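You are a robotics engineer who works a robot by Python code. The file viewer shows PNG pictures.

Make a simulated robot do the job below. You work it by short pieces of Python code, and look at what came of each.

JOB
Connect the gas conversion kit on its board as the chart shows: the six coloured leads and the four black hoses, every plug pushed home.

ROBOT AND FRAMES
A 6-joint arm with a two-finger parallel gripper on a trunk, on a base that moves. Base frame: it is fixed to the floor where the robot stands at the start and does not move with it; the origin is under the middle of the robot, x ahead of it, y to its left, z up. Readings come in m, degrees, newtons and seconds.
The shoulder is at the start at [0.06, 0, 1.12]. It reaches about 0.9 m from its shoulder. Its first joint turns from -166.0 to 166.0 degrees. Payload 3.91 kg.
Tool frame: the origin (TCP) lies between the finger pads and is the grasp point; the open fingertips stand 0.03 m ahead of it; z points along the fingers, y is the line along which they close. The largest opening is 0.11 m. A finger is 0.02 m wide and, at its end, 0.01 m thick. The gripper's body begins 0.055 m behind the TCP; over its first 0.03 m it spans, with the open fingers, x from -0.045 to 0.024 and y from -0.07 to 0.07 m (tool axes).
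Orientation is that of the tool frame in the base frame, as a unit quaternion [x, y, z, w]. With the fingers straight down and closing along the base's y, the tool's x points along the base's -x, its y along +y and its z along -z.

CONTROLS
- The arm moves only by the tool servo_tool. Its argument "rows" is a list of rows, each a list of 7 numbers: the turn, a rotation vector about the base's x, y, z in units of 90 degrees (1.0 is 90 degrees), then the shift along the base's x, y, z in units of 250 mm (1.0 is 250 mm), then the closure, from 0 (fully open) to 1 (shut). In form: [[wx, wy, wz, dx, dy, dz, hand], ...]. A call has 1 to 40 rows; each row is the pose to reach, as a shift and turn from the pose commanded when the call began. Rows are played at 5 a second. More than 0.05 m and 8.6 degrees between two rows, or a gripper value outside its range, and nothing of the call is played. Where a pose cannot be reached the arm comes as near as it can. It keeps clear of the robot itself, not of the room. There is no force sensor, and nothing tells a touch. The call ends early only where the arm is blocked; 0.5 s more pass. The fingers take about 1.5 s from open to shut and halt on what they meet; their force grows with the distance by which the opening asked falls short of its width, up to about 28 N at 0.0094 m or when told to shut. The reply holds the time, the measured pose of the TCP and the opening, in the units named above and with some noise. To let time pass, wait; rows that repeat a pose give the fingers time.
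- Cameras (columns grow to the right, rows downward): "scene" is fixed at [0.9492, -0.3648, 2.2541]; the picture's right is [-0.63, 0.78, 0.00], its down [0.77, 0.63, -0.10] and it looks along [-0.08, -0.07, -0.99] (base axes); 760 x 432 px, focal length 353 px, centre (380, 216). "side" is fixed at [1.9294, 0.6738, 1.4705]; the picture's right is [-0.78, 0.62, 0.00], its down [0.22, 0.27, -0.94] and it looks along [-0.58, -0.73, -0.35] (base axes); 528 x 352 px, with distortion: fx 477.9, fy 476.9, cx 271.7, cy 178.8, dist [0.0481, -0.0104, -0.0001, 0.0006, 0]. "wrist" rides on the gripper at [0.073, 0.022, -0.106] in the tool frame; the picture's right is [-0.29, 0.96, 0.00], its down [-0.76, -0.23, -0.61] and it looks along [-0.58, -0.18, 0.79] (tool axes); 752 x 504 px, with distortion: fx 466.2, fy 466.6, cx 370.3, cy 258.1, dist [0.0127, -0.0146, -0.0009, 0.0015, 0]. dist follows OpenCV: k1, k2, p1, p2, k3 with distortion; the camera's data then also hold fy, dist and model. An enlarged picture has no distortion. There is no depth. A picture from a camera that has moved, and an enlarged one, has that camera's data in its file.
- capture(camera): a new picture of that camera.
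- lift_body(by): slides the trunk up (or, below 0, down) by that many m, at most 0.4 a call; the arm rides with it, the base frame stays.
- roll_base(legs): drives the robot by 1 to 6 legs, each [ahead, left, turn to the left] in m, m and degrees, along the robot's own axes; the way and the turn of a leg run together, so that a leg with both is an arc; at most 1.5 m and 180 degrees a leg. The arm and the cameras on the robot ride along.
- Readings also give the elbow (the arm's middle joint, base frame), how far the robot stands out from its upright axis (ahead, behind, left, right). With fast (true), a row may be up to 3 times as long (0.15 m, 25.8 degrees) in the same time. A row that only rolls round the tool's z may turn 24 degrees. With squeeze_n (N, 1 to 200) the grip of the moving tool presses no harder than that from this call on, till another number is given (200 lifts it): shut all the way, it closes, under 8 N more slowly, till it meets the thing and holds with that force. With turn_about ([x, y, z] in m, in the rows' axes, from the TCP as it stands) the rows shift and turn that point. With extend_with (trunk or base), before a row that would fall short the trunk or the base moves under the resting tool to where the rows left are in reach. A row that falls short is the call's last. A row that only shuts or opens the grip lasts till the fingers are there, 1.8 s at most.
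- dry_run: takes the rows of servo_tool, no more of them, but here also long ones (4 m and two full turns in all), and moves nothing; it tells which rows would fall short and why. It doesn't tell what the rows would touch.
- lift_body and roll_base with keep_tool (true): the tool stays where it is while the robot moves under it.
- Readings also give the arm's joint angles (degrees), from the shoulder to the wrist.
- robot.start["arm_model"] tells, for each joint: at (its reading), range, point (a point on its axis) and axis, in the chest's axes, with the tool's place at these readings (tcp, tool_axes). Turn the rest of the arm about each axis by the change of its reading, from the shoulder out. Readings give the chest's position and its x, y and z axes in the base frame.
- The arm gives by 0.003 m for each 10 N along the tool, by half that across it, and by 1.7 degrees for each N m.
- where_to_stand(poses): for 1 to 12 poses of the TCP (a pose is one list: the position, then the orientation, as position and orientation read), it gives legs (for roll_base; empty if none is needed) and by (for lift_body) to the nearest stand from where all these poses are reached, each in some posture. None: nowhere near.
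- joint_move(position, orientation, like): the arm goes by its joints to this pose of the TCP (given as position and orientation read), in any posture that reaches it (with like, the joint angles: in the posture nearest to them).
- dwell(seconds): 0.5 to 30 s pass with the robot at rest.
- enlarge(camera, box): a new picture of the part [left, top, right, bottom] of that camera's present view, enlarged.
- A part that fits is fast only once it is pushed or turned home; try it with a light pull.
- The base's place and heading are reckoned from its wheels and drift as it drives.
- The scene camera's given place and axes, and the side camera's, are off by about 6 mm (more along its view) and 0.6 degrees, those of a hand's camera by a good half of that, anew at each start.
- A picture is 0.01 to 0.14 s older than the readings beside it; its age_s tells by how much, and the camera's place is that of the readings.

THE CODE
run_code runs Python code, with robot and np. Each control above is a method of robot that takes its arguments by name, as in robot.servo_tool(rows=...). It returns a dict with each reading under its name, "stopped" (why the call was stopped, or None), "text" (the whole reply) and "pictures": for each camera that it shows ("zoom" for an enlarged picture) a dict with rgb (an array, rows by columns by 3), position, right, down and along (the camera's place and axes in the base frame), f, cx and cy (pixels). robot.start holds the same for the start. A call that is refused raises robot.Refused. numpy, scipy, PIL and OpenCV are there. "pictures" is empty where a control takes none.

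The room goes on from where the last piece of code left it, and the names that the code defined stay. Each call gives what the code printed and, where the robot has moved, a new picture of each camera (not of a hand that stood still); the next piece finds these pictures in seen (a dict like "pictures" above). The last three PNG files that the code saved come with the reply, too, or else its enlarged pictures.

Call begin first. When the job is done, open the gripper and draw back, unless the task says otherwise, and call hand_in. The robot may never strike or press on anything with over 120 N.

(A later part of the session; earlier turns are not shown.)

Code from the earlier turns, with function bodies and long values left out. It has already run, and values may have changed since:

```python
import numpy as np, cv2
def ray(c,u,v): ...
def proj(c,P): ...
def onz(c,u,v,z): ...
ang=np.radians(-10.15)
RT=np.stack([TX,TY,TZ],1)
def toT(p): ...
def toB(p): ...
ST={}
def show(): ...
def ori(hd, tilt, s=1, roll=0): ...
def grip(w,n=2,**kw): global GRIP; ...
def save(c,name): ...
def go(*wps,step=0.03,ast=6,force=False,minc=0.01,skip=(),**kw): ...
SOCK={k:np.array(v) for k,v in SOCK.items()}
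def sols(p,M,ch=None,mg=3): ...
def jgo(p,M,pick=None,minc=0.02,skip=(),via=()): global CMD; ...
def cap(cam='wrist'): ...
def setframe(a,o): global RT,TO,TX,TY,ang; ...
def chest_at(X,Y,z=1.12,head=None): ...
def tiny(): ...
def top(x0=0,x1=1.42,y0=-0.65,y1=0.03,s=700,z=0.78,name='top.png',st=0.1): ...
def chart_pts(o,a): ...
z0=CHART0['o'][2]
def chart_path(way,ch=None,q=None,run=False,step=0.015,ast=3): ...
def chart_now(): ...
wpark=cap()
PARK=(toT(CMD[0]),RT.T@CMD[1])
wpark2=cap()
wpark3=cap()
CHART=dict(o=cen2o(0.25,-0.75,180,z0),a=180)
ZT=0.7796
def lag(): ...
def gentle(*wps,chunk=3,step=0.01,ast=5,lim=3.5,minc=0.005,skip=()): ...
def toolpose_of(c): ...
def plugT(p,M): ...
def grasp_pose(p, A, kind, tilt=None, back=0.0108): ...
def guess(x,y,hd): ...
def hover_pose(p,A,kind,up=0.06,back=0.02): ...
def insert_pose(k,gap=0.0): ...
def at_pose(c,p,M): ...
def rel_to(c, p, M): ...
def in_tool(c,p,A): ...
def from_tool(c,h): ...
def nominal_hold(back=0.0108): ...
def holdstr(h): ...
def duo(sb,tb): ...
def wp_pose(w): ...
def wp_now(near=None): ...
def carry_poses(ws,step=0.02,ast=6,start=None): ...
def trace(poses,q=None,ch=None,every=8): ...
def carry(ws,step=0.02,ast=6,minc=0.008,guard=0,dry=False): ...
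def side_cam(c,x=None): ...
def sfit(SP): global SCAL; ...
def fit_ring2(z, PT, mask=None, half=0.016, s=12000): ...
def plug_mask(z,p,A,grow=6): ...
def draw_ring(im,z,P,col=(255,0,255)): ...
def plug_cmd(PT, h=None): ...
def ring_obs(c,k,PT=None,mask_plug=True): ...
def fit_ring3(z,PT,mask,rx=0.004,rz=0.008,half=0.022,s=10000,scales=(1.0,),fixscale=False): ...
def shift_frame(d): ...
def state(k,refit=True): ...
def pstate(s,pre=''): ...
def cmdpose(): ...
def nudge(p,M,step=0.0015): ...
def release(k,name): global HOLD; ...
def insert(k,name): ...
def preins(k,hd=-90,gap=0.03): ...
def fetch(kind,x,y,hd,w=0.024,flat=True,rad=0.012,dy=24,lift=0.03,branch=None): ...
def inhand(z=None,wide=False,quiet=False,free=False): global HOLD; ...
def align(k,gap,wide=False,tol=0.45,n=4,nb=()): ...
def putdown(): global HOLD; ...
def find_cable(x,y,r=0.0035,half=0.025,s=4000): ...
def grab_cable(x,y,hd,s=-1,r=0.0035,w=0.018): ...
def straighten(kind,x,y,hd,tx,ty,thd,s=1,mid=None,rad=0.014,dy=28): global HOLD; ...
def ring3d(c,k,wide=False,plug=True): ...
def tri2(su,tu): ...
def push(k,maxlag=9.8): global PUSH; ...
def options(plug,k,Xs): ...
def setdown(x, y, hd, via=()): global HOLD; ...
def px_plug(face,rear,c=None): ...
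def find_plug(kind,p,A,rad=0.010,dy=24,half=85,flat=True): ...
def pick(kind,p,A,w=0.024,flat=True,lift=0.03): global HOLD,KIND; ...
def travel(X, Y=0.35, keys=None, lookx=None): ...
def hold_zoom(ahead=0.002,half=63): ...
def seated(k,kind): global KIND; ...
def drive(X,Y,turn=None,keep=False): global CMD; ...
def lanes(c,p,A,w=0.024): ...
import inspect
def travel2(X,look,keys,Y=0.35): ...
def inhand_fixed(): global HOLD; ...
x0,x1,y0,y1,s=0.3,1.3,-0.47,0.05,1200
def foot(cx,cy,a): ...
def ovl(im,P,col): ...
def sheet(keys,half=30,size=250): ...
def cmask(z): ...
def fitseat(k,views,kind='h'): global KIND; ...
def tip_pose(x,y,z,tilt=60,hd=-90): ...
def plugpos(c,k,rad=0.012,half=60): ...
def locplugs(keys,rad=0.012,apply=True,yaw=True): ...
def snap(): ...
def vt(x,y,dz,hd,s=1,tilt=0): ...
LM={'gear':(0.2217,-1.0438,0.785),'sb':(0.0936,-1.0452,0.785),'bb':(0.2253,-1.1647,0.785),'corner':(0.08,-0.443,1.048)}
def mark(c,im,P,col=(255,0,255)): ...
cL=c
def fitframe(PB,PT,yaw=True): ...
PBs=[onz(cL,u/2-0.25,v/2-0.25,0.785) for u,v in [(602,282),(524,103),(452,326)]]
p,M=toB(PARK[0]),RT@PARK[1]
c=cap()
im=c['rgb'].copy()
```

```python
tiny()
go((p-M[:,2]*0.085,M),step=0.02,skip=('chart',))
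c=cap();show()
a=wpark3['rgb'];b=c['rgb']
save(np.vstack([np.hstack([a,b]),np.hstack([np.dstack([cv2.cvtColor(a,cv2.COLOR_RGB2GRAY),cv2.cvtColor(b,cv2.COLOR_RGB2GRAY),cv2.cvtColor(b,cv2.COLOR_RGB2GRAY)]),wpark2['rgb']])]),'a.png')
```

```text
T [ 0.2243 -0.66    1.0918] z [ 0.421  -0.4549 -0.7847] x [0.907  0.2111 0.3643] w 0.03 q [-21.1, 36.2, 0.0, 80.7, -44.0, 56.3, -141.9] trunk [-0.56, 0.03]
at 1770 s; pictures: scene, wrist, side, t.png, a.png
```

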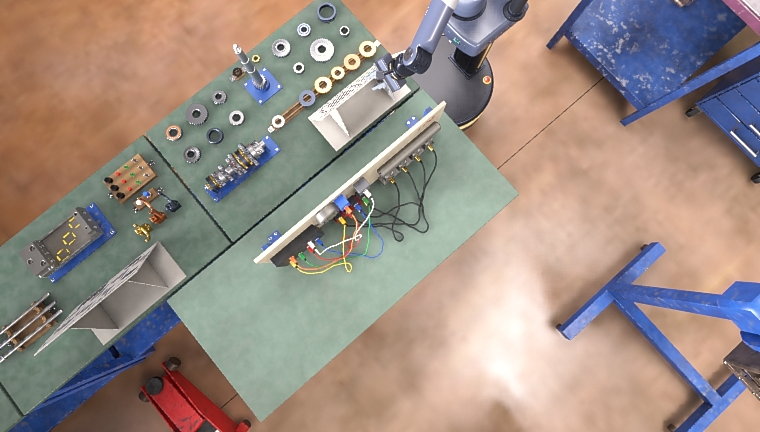

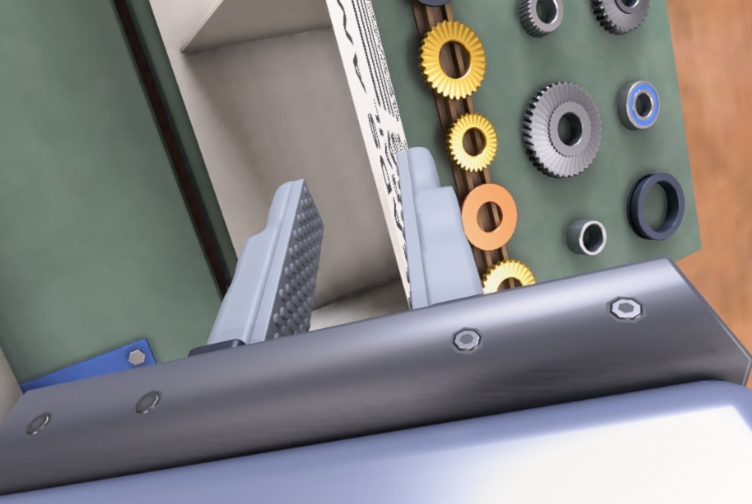

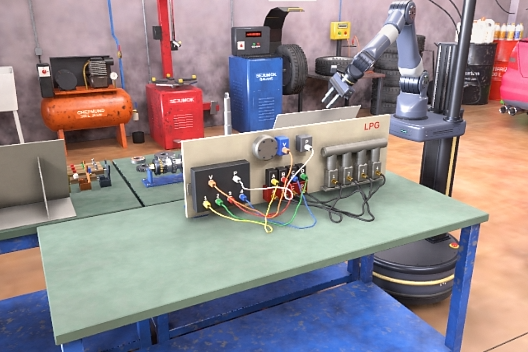

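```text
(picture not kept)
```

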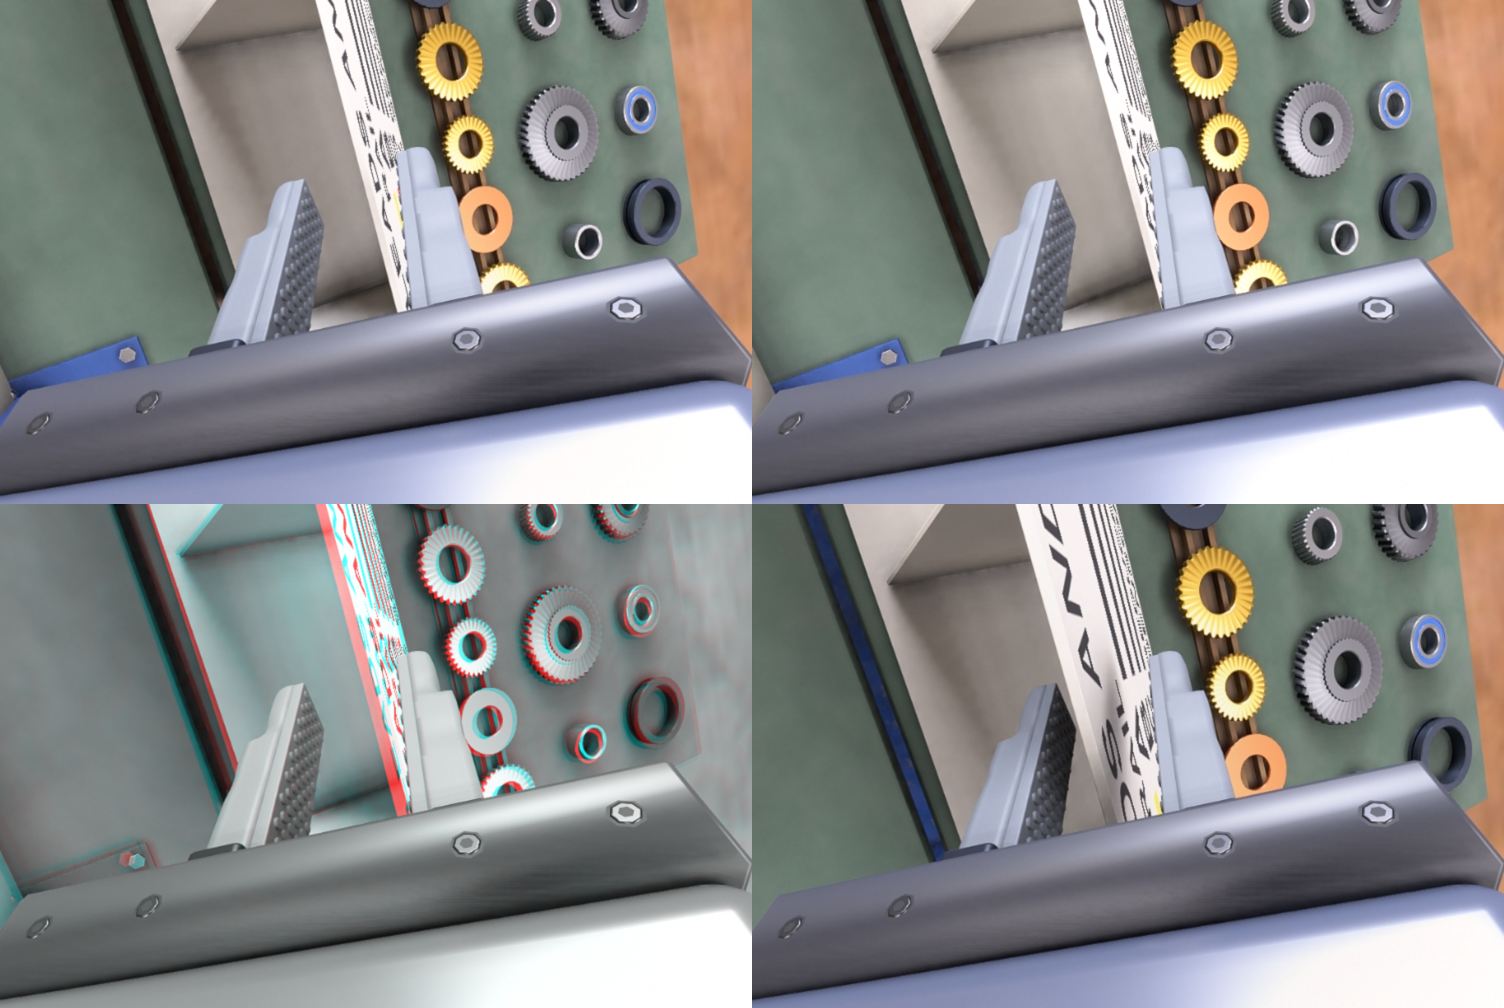

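```python
tiny()
def match_park():
    c=cap();A=cv2.cvtColor(wpark3['rgb'],cv2.COLOR_RGB2GRAY);B=cv2.cvtColor(c['rgb'],cv2.COLOR_RGB2GRAY)
    pts=np.float32([[450,62],[468,144],[484,218],[565,130],[588,241],[638,110],[655,211],[541,18],[127,355],[180,48]]).reshape(-1,1,2)
    q,st,er=cv2.calcOpticalFlowPyrLK(A,B,pts,None,winSize=(31,31),maxLevel=2)
    print((q-pts).reshape(-1,2).round(1).tolist())
    cn=dict(c);tp,tM=toolpose_of(c);pw,Mw=toB(PARK[0])-RT@PARK[1][:,2]*0.085,RT@PARK[1];dR=Mw@tM.T
    cn['position']=pw+dR@(np.array(c['position'])-tp)
    for k in('right','down','along'): cn[k]=dR@np.array(c[k])
    PT=[toT(onz(cn,*u,0.787)) for u in pts[:,0]];PB=[onz(c,*u,0.787) for u in q[:,0]]
    fitframe(PB,PT)
match_park()
p,M=toB(PARK[0]),RT@PARK[1]
go((p-M[:,2]*0.085,M),step=0.01,skip=('chart',))
match_park()
p,M=toB(PARK[0]),RT@PARK[1]
go((p-M[:,2]*0.085,M),step=0.01,skip=('chart',))
c=cap();a=wpark3['rgb'];b=c['rgb']
save(np.dstack([cv2.cvtColor(a,cv2.COLOR_RGB2GRAY),cv2.cvtColor(b,cv2.COLOR_RGB2GRAY),cv2.cvtColor(b,cv2.COLOR_RGB2GRAY)]),'a.png')
```

```text
[[2.799999952316284, -1.7999999523162842], [3.700000047683716, -2.200000047683716], [4.5, -2.5999999046325684], [3.0, -3.799999952316284], [4.199999809265137, -4.300000190734863], [2.5999999046325684, -5.099999904632568], [2.799999952316284, -4.400000095367432], [2.0, -3.5], [9.399999618530273, 2.299999952316284], [4.0, 2.200000047683716]]
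dyaw 0.65 res [[-0.2, -0.4], [-0.1, -0.1], [-0.0, 0.1], [-0.1, 0.3], [0.5, 0.9], [-0.2, 1.0], [1.0, -0.3], [-0.3, 0.0], [-0.1, -0.7], [-0.5, -0.7]]
[[-1.899999976158142, -1.399999976158142], [-1.600000023841858, -1.5], [-1.2000000476837158, -1.600000023841858], [-1.600000023841858, -2.0], [-1.100000023841858, -2.0999999046325684], [-1.600000023841858, -2.4000000953674316], [-1.2999999523162842, -2.5], [-2.0999999046325684, -1.7999999523162842], [-0.10000000149011612, -0.10000000149011612], [-2.0, -0.30000001192092896]]
dyaw 0.05 res [[-0.1, -0.4], [-0.2, -0.3], [0.0, -0.1], [-0.0, 0.1], [0.4, 0.4], [0.1, 0.5], [0.5, 0.9], [-0.0, -0.4], [-0.4, -0.3], [-0.2, -0.3]]
at 1771 s; pictures: scene, wrist, side, t.png, a.png
```

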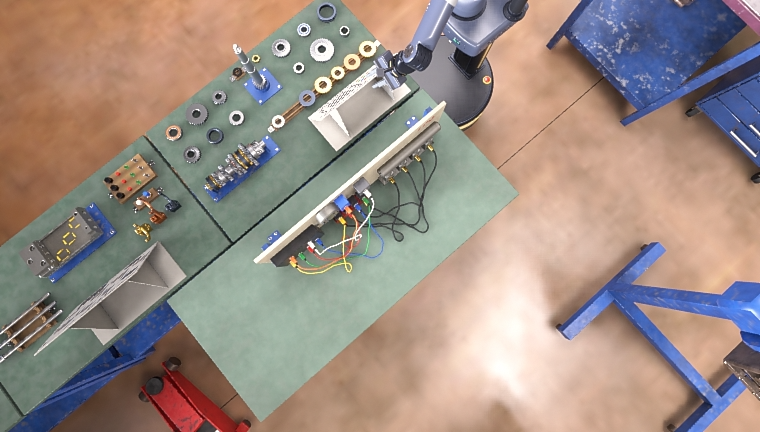

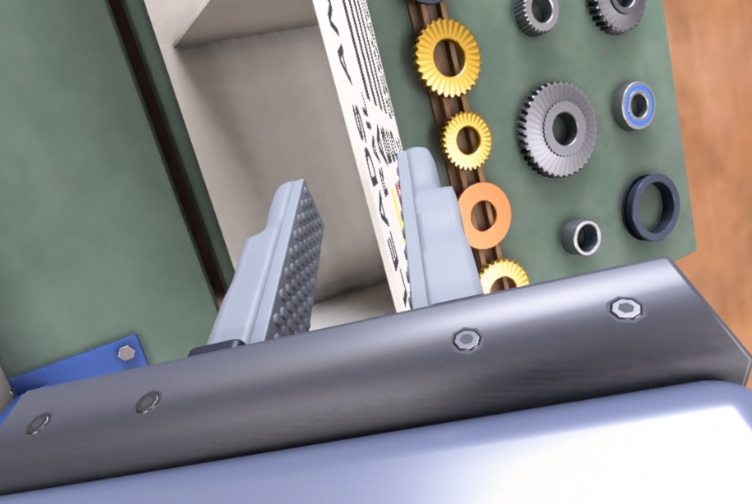

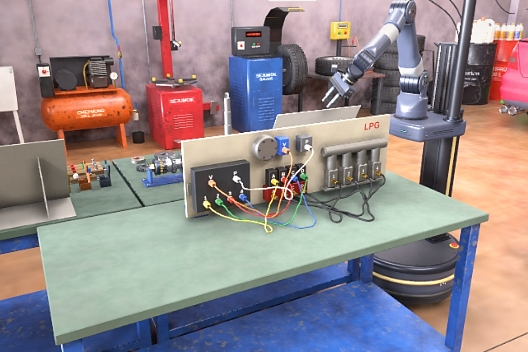

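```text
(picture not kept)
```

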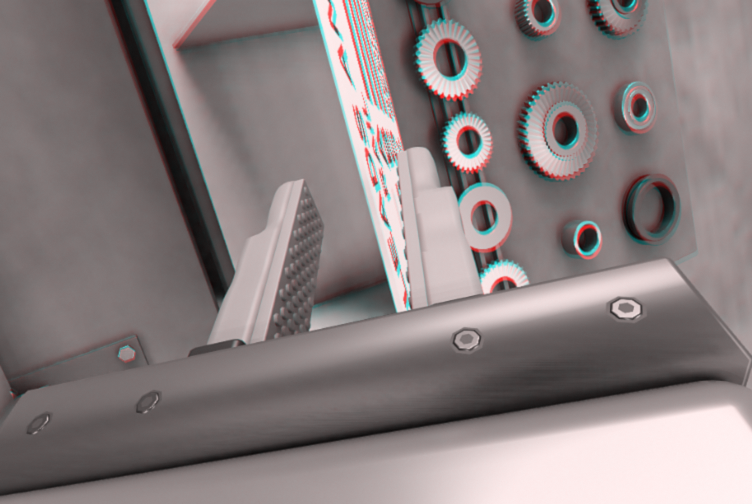

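```python
tiny()
gentle((p,M),chunk=3,step=0.012,skip=('chart',))
c=cap();a=wpark2['rgb'];b=c['rgb']
save(np.hstack([np.dstack([cv2.cvtColor(a,cv2.COLOR_RGB2GRAY),cv2.cvtColor(b,cv2.COLOR_RGB2GRAY),cv2.cvtColor(b,cv2.COLOR_RGB2GRAY)]),wpark['rgb']]),'a.png');show()
```

```text
T [ 0.2584 -0.6971  1.0262] z [ 0.4208 -0.4574 -0.7834] x [0.9071 0.2083 0.3657] w 0.03 q [-15.0, 44.0, 0.0, 80.7, -48.8, 46.8, -139.7] trunk [-0.56, 0.03]
at 1774 s; pictures: scene, wrist, side, t.png, a.png
```

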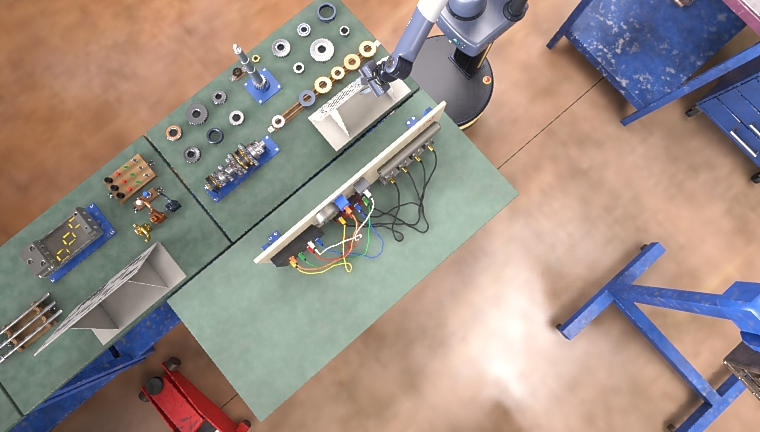

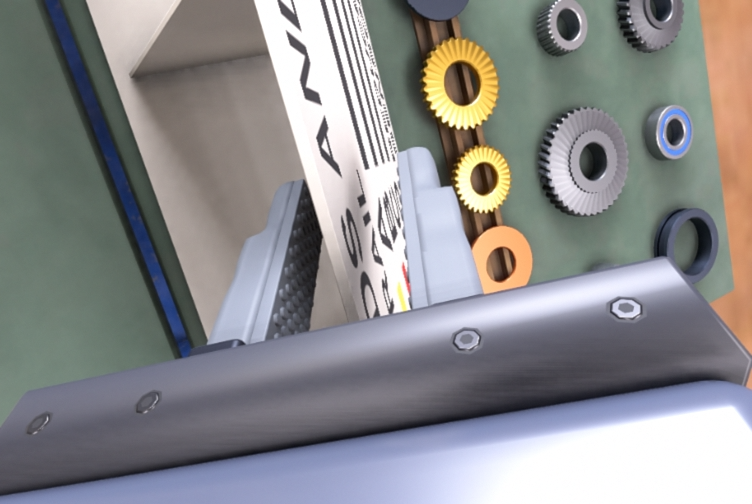

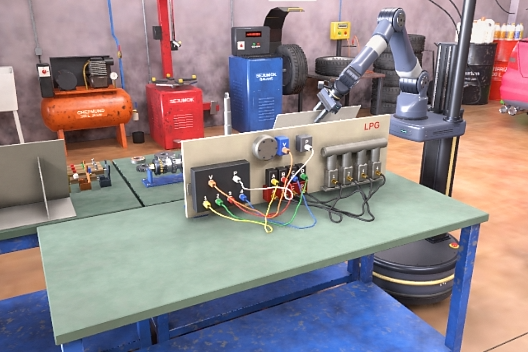

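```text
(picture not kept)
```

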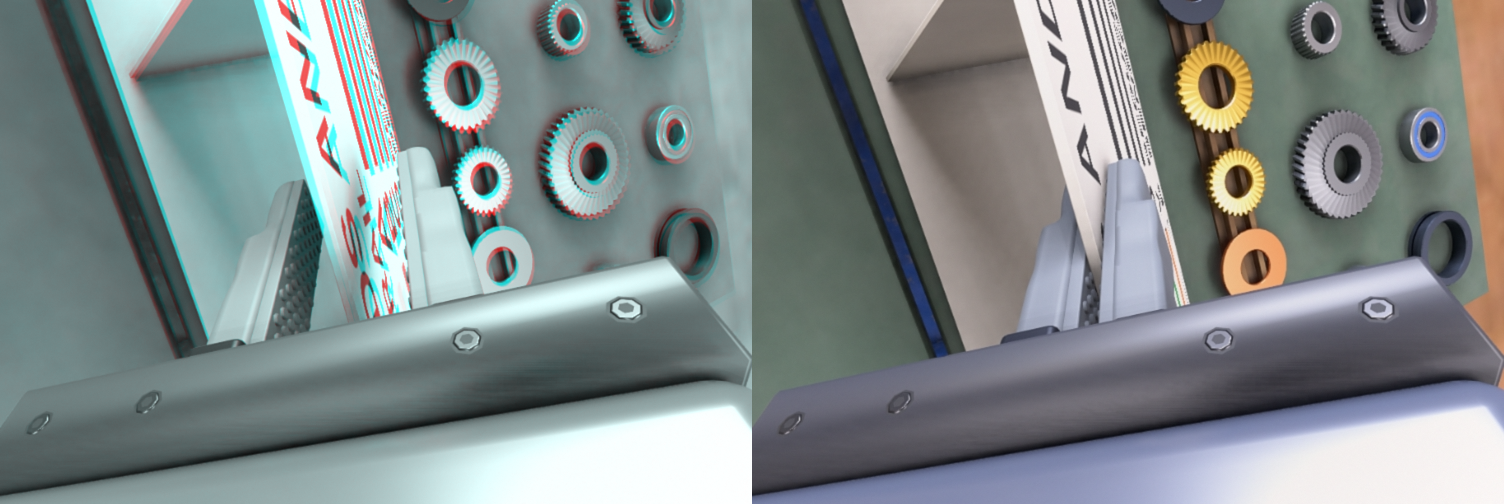

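```python
tiny()
cp,cM=cmdpose();nudge(cp-cM[:,1]*0.002,cM)
d=toT(cmdpose()[0])-PARK[0];print(d)
print(grip(0.0,n=2))
cg=cap()
shift_frame(d)
CHART=None
w0_=chart_now();print(w0_)
chart_path([w0_,(0.25,-0.75,180,z0+0.03)],run=True,step=0.006)
c=cap();a=wpark['rgb'];b=c['rgb'];print(lag())
save(np.dstack([cv2.cvtColor(a,cv2.COLOR_RGB2GRAY),cv2.cvtColor(b,cv2.COLOR_RGB2GRAY),cv2.cvtColor(b,cv2.COLOR_RGB2GRAY)]),'a.png');show()
chart_path([chart_now(),(0.25,-0.75,180,z0+0.12),(0.2,-0.745,178,z0+0.3),(0.12,-0.745,175,z0+0.34)])
```

```text
[-0.      0.0017 -0.001 ]
0.003
(np.float64(0.25000073239447534), np.float64(-0.7500001365927489), np.float64(180.00080517548548), np.float64(0.7715080919309769))
[  0.25   -0.75  180.      0.804] [ -15.   41.   80.  -46.   49. -144.] err 0.0000 margin 28 env 0.104 arm 0.122
(array([-0.1186, -0.4628,  1.8857]), np.float64(0.22199412872090749))
T [ 0.2596 -0.6983  1.0583] z [ 0.4207 -0.4542 -0.7853] x [0.9072 0.2076 0.366 ] w 0.003 q [-15.0, 41.0, 0.0, 79.2, -45.6, 49.9, -144.3] trunk [-0.56, 0.03]
[  0.25   -0.75  180.      0.894] [ -15.   34.   74.  -40.   59. -155.] err 0.0000 margin 17 env 0.109 arm 0.122
[  0.2    -0.745 178.      1.074] [ -17.   23.   59.  -35.   83. -168.] err 0.0000 margin 4 env 0.162 arm 0.077
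[  0.12   -0.745 175.      1.114] [ -21.   12.   65.  -36.   90. -165.] err 0.0000 margin 5 env 0.186 arm 0.061
at 1777 s; pictures: scene, wrist, side, t.png, a.png
```

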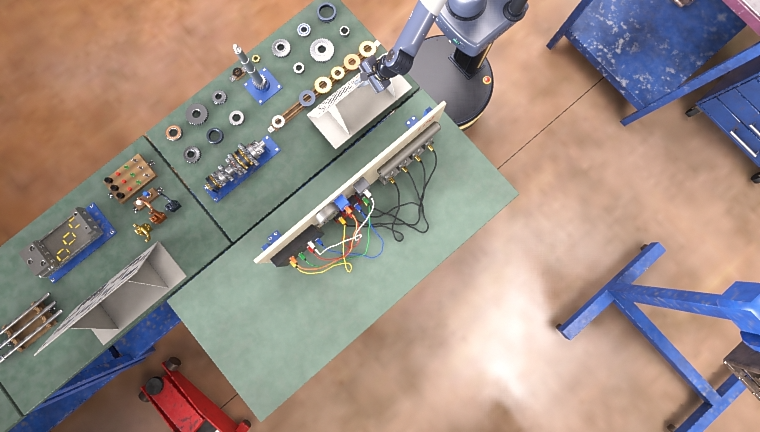

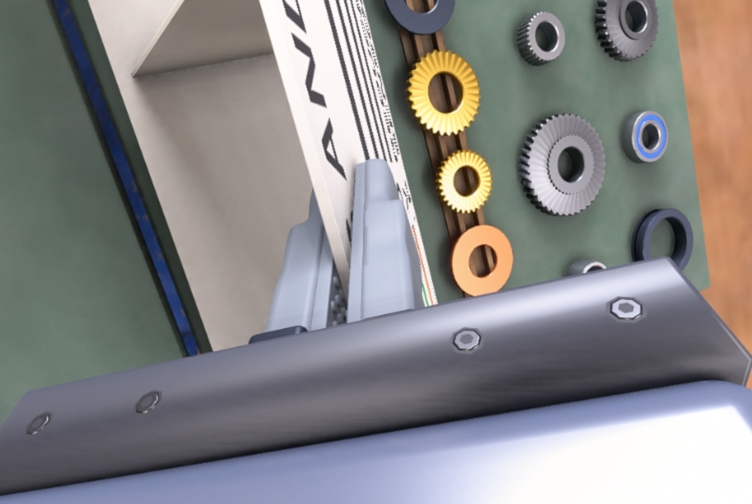

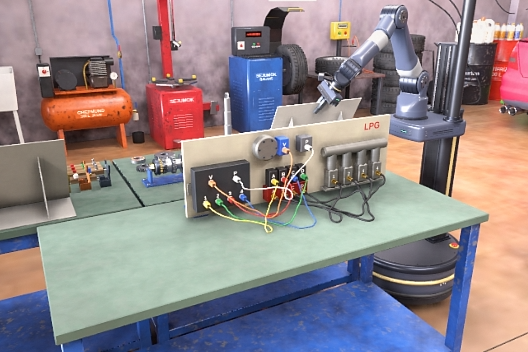

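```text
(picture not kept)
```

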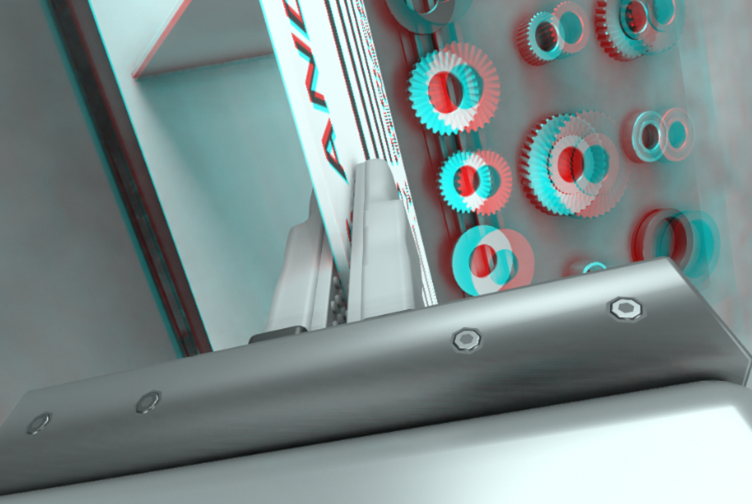

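```python
tiny()
chart_path([chart_now(),(0.25,-0.75,180,z0+0.12),(0.21,-0.745,176,z0+0.26),(0.18,-0.745,168,z0+0.35)],run=True)
c=cap();print(ST['width'],chart_now());save(c['rgb'],'c.png')
drive(-0.44,-0.72)
print(chart_now())
drive(-0.44,-0.1)
print(chart_now(),ST['width'])
```

```text
[  0.25   -0.75  180.      0.894] [ -15.   34.   74.  -40.   59. -155.] err 0.0000 margin 17 env 0.109 arm 0.122
[  0.21   -0.745 176.      1.034] [ -17.   25.   62.  -36.   79. -163.] err 0.0000 margin 9 env 0.161 arm 0.092
[  0.18   -0.745 168.      1.124] [ -18.   25.   46.  -37.   97. -165.] err 0.0000 margin 7 env 0.177 arm 0.043
0.003 (np.float64(0.1800006879906695), np.float64(-0.745000285881243), np.float64(168.00080517548548), np.float64(1.124008091930977))
robot at T [-0.4441 -0.7202] 0.1
(np.float64(0.09854515837221411), np.float64(-0.7294845325984642), np.float64(167.92761644915637), np.float64(1.1262938385021959))
robot at T [-0.4423 -0.1018] 0.4
(np.float64(0.10128109028560758), np.float64(-0.10852709541311018), np.float64(168.4911817489086), np.float64(1.1262938385021959)) 0.003
at 1787 s; pictures: scene, wrist, side, t.png, c.png
```

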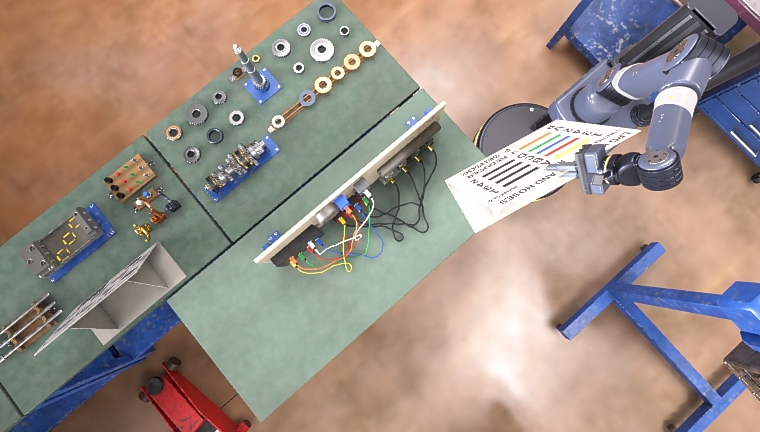

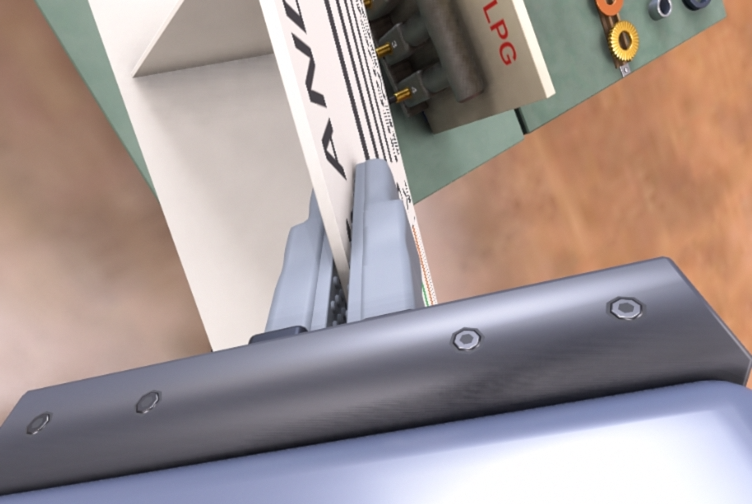

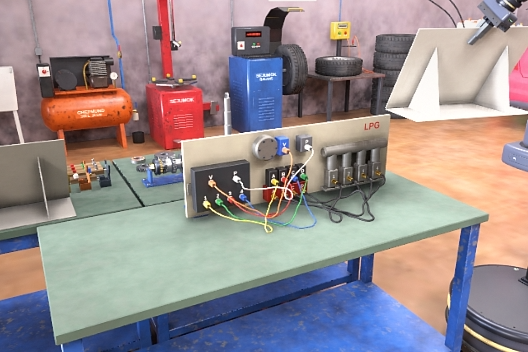

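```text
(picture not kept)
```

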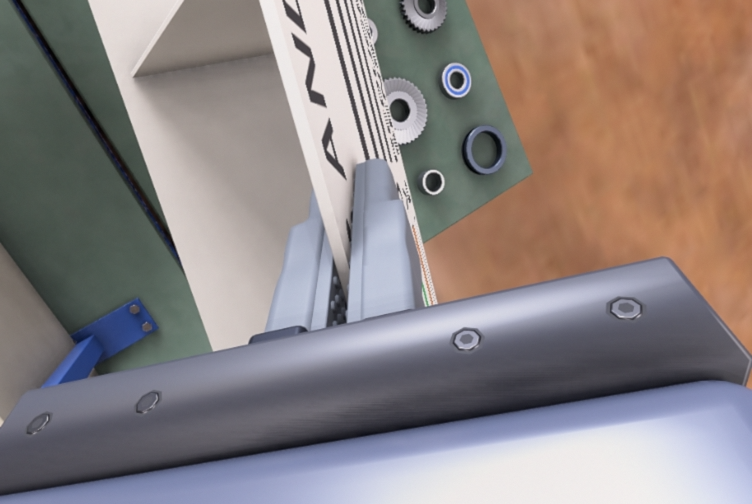

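```python
tiny()
drive(-0.44,0.385,turn=-46)
drive(-0.44,0.39,turn=-46)
drive(0.1,0.40)
print(chart_now(),ST['width'])
```

```text
robot at T [-0.4366  0.3738] -47.2
robot at T [-0.4409  0.3858] -94.6
robot at T [0.099 0.406] -94.7
(np.float64(0.04216110826878268), np.float64(-0.13462746099861905), np.float64(73.49715952046016), np.float64(1.1263938385021959)) 0.003
at 1798 s; pictures: scene, wrist, side, t.png
```

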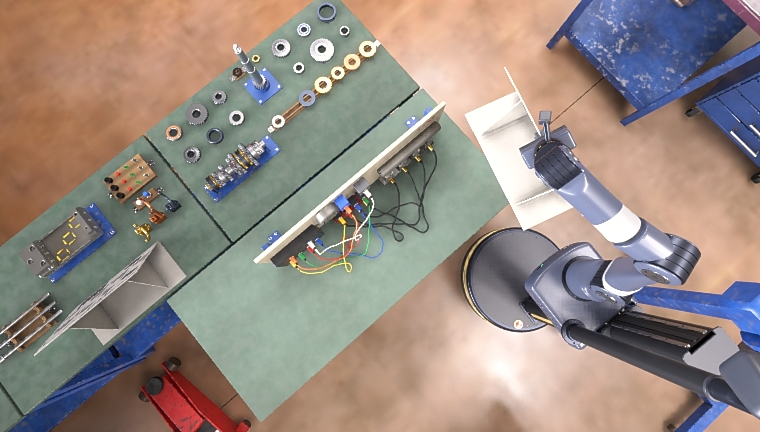

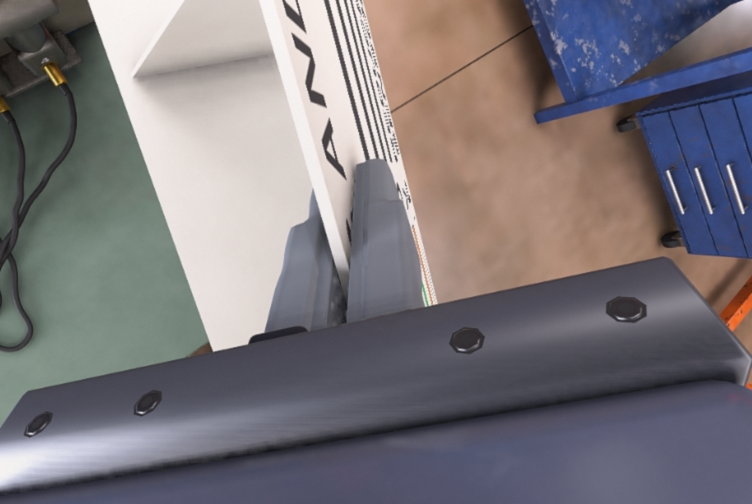

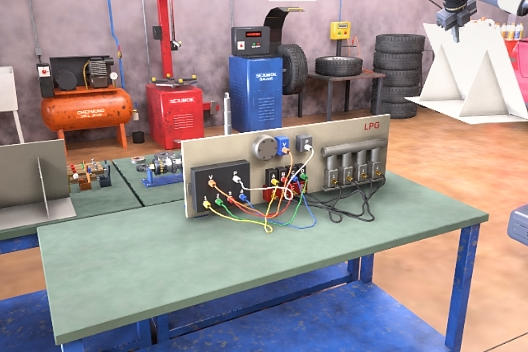

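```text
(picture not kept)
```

```python
tiny()
c=cap();print('m4',proj(c,toB(SOCK['m4']+[0,0.012,0])),toT(onz(c,55,73,SOCK['m4'][2]))-SOCK['m4']-[0,0.012,0])
drive(0.70,0.40)
c=cap();im=c['rgb'].copy();mark(c,im,[SOCK[k]+[0,0.013,0] for k in ['c1','c2','c3','c4','cV','cP']]);save(cv2.resize(im,None,fx=1.6,fy=1.6),'a.png')
```

```text
m4 [[52.812  95.7905]] [-0.0172 -0.0205  0.    ]
robot at T [0.7028 0.4067] -94.6
at 1802 s; pictures: scene, wrist, side, t.png, a.png
```

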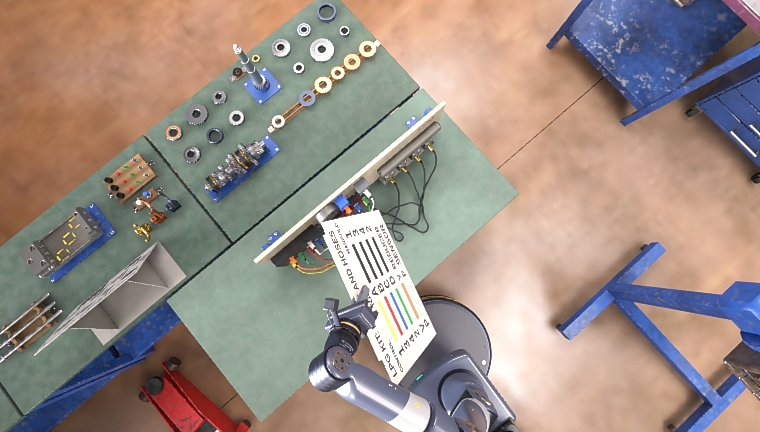

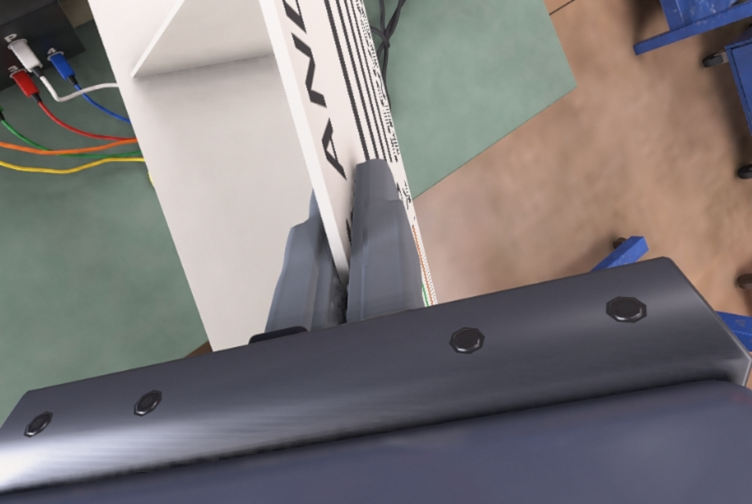

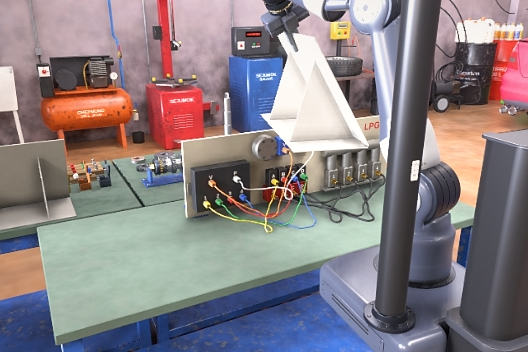

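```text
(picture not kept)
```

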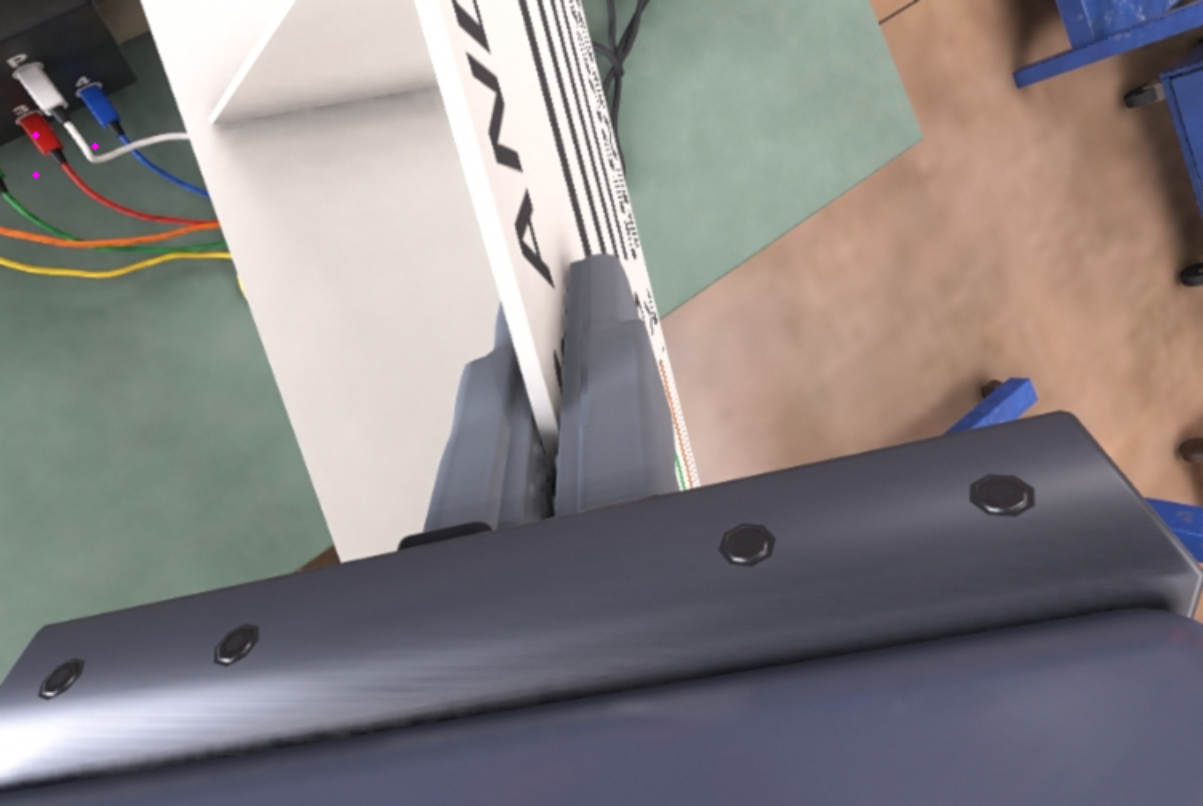

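```python
tiny()
px={'c3':(41/1.6,134/1.6),'c4':(100/1.6,105/1.6),'cP':(40/1.6,88/1.6)}
PB=[onz(c,*px[k],SOCK[k][2]) for k in px]+[onz(c,576,87,ZT)];PT=[SOCK[k]+[0,0.013,0] for k in px]+[np.array([0,0,ZT])]
print([(toT(a)-b).round(4) for a,b in zip(PB,PT)])
fitframe(PB,PT);print(toT(ST['chest position']),ST['robot x, y, heading'][2]-np.degrees(ang),chart_now())
WAY=[(0.97,-0.11,60,z0+0.3),(0.95,-0.08,30,z0+0.2),(0.93,-0.06,5,z0+0.08),(0.93,-0.06,5,z0),(0.90,-0.13,9,z0),(0.861,-0.183,14,z0)]
for X,Y in ((0.95,0.40),(1.02,0.40),(1.1,0.40)):
    print(X,Y);ch=chest_at(X,Y);w=chart_now();r=toT(ST['chest position'])
    chart_path([(w[0]+X-r[0],w[1]+Y-r[1],w[2]+3,w[3])]+WAY,ch=ch)
```

```text
[array([-0.0192, -0.022 ,  0.    ]), array([-0.0198, -0.0224,  0.    ]), array([-0.0191, -0.0229,  0.    ]), array([-0.0163, -0.0137,  0.    ])]
dyaw -0.60 res [[-0.5, -0.5], [0.3, 0.3], [-0.4, 0.7], [0.7, -0.5]]
[0.7126 0.4232 1.1206] -93.99738630527835 (np.float64(0.6641250224271436), np.float64(-0.11568185507020157), np.float64(74.09973266678591), np.float64(1.126093838502196))
0.95 0.4
[ 0.97  -0.11  60.     1.074] [ -22.   30.   49.  -39.  104. -144.] err 0.0000 margin 8 env 0.097 arm 0.047
[ 0.95  -0.08  30.     0.974] [ -15.   36.   56.  -33.  107. -116.] err 0.0000 margin 8 env 0.103 arm 0.083
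[ 0.93  -0.06   5.     0.854] [ -7.  44.  64. -24. 101. -93.] err 0.0000 margin 8 env 0.131 arm 0.117
[ 0.93  -0.06   5.     0.774] [ -7.  50.  68. -24.  92. -89.] err 0.0000 margin 15 env 0.217 arm 0.121
[ 0.9   -0.13   9.     0.774] [ -5.  59.  51. -27.  97. -98.] err 0.0000 margin 18 env 0.141 arm 0.122
[ 0.861 -0.183 14.     0.774] [  -2.   67.   35.  -31.  100. -108.] err 0.0000 margin 15 env 0.070 arm 0.121
1.02 0.4
[ 0.97  -0.11  60.     1.074] [ -14.   26.   54.  -39.   98. -149.] err 0.0000 margin 8 env 0.099 arm 0.048
[ 0.95  -0.08  30.     0.974] [  -8.   34.   60.  -35.  102. -122.] err 0.0000 margin 13 env 0.103 arm 0.076
[ 0.93  -0.06   5.     0.854] [  0.  44.  65. -28.  98. -99.] err 0.0000 margin 13 env 0.131 arm 0.107
[ 0.93  -0.06   5.     0.774] [  0.  50.  69. -27.  89. -94.] err 0.0000 margin 19 env 0.217 arm 0.122
[ 0.9   -0.13   9.     0.774] [   2.   59.   51.  -30.   94. -103.] err 0.0000 margin 21 env 0.141 arm 0.122
[ 0.861 -0.183 14.     0.774] [   4.   67.   35.  -33.   97. -114.] err 0.0000 margin 18 env 0.070 arm 0.122
1.1 0.4
[ 0.97  -0.11  60.     1.074] [  -4.   24.   57.  -38.   92. -156.] err 0.0000 margin 7 env 0.101 arm 0.049
[ 0.95  -0.08  30.     0.974] [   1.   33.   61.  -37.   96. -129.] err 0.0000 margin 19 env 0.103 arm 0.076
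[ 0.93  -0.06   5.     0.854] [   9.   45.   64.  -31.   95. -107.] err 0.0000 margin 19 env 0.131 arm 0.096
[ 0.93  -0.06   5.     0.774] [   9.   51.   68.  -31.   86. -101.] err 0.0000 margin 22 env 0.217 arm 0.122
[ 0.9   -0.13   9.     0.774] [  10.   60.   49.  -33.   91. -110.] err 0.0000 margin 24 env 0.141 arm 0.122
[ 0.861 -0.183 14.     0.774] [  11.   70.   30.  -35.   95. -121.] err 0.0000 margin 20 env 0.070 arm 0.122
at 1802 s; pictures: t.png
```

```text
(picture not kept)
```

```python
tiny()
drive(1.02,0.39,turn=3.5)
c=cap();im=c['rgb'].copy();mark(c,im,[SOCK[k]+[0,0.013,0] for k in SOCK]);mark(c,im,[[0,0,ZT]]);save(cv2.resize(im,None,fx=1.6,fy=1.6),'a.png');print(chart_now())
```

```text
robot at T [1.0144 0.3861] -91.0
(np.float64(0.9933604276528794), np.float64(-0.15472672110934232), np.float64(77.12686260223253), np.float64(1.1251938385021958))
at 1804 s; pictures: scene, wrist, side, t.png, a.png
```

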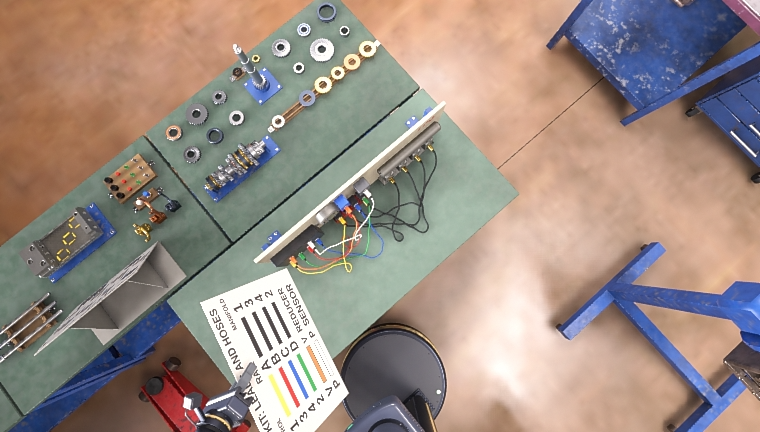

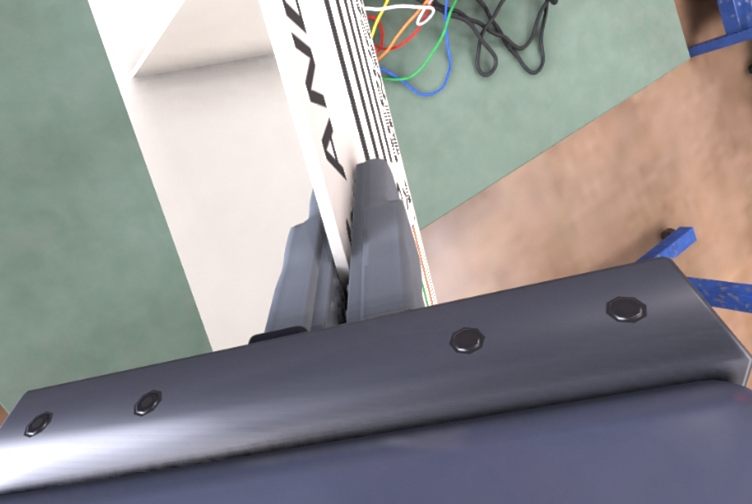

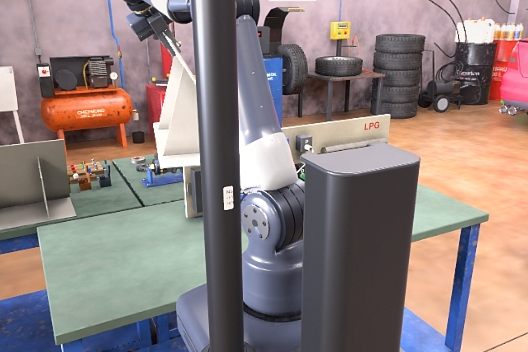

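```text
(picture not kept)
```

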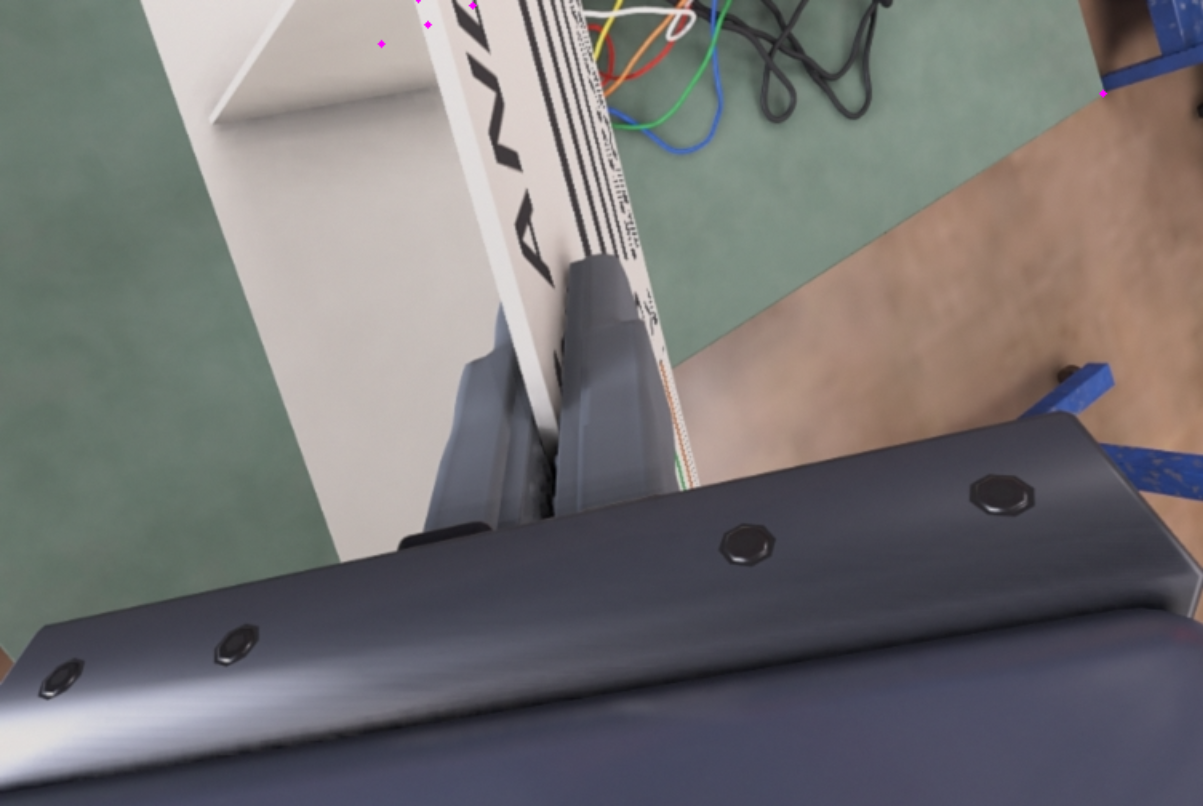

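```python
tiny()
way=[chart_now(),(0.99,-0.13,60,z0+0.3),(0.96,-0.09,30,z0+0.2),(0.93,-0.065,6,z0+0.09),(0.93,-0.065,6,z0+0.02)]
chart_path(way,run=True)
c=cap();im=c['rgb'].copy();mark(c,im,[SOCK[k]+[0,0.013,0] for k in SOCK]);mark(c,im,[[0,0,ZT]]);save(cv2.resize(im,None,fx=1.6,fy=1.6),'a.png');print(chart_now(),lag())
im=top(x0,x1,y0,y1,s,name=None)
im=ovl(im,foot(0.93,-0.065,6),(0,255,255))
save(im,'b.png')
```

```text
[ 0.99  -0.13  60.     1.074] [ -18.   28.   51.  -39.  101. -147.] err 0.0000 margin 10 env 0.084 arm 0.047
[ 0.96  -0.09  30.     0.974] [ -10.   34.   60.  -35.  103. -120.] err 0.0000 margin 12 env 0.085 arm 0.080
[ 0.93  -0.065  6.     0.864] [ -2.  41.  67. -28.  98. -99.] err 0.0000 margin 13 env 0.123 arm 0.108
[ 0.93  -0.065  6.     0.794] [ -2.  47.  71. -27.  90. -95.] err 0.0000 margin 19 env 0.208 arm 0.122
(np.float64(0.9299992573398284), np.float64(-0.06499994071158947), np.float64(6.000805175485484), np.float64(0.7940080919309769)) (array([-0.3821,  1.9421, -0.7143]), np.float64(0.2575782346877689))
at 1811 s; pictures: scene, wrist, side, t.png, a.png, b.png
```

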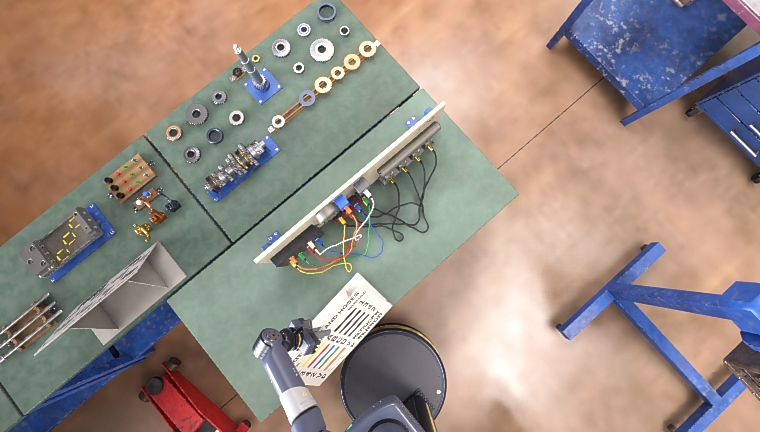

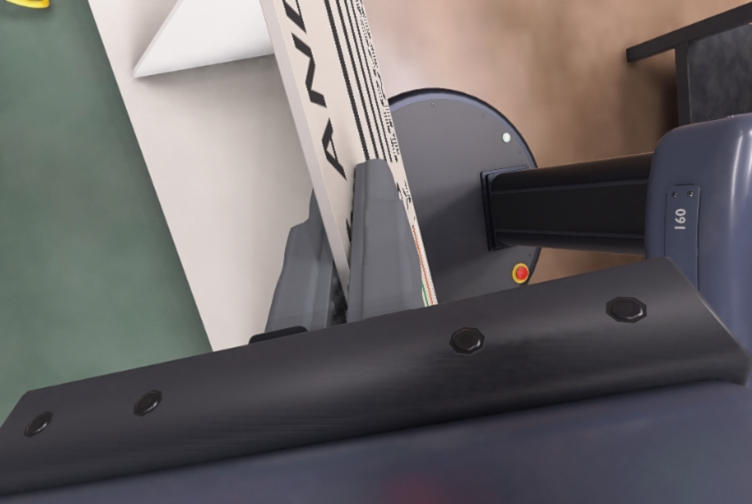

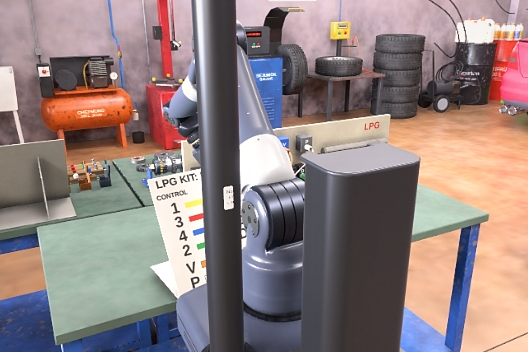

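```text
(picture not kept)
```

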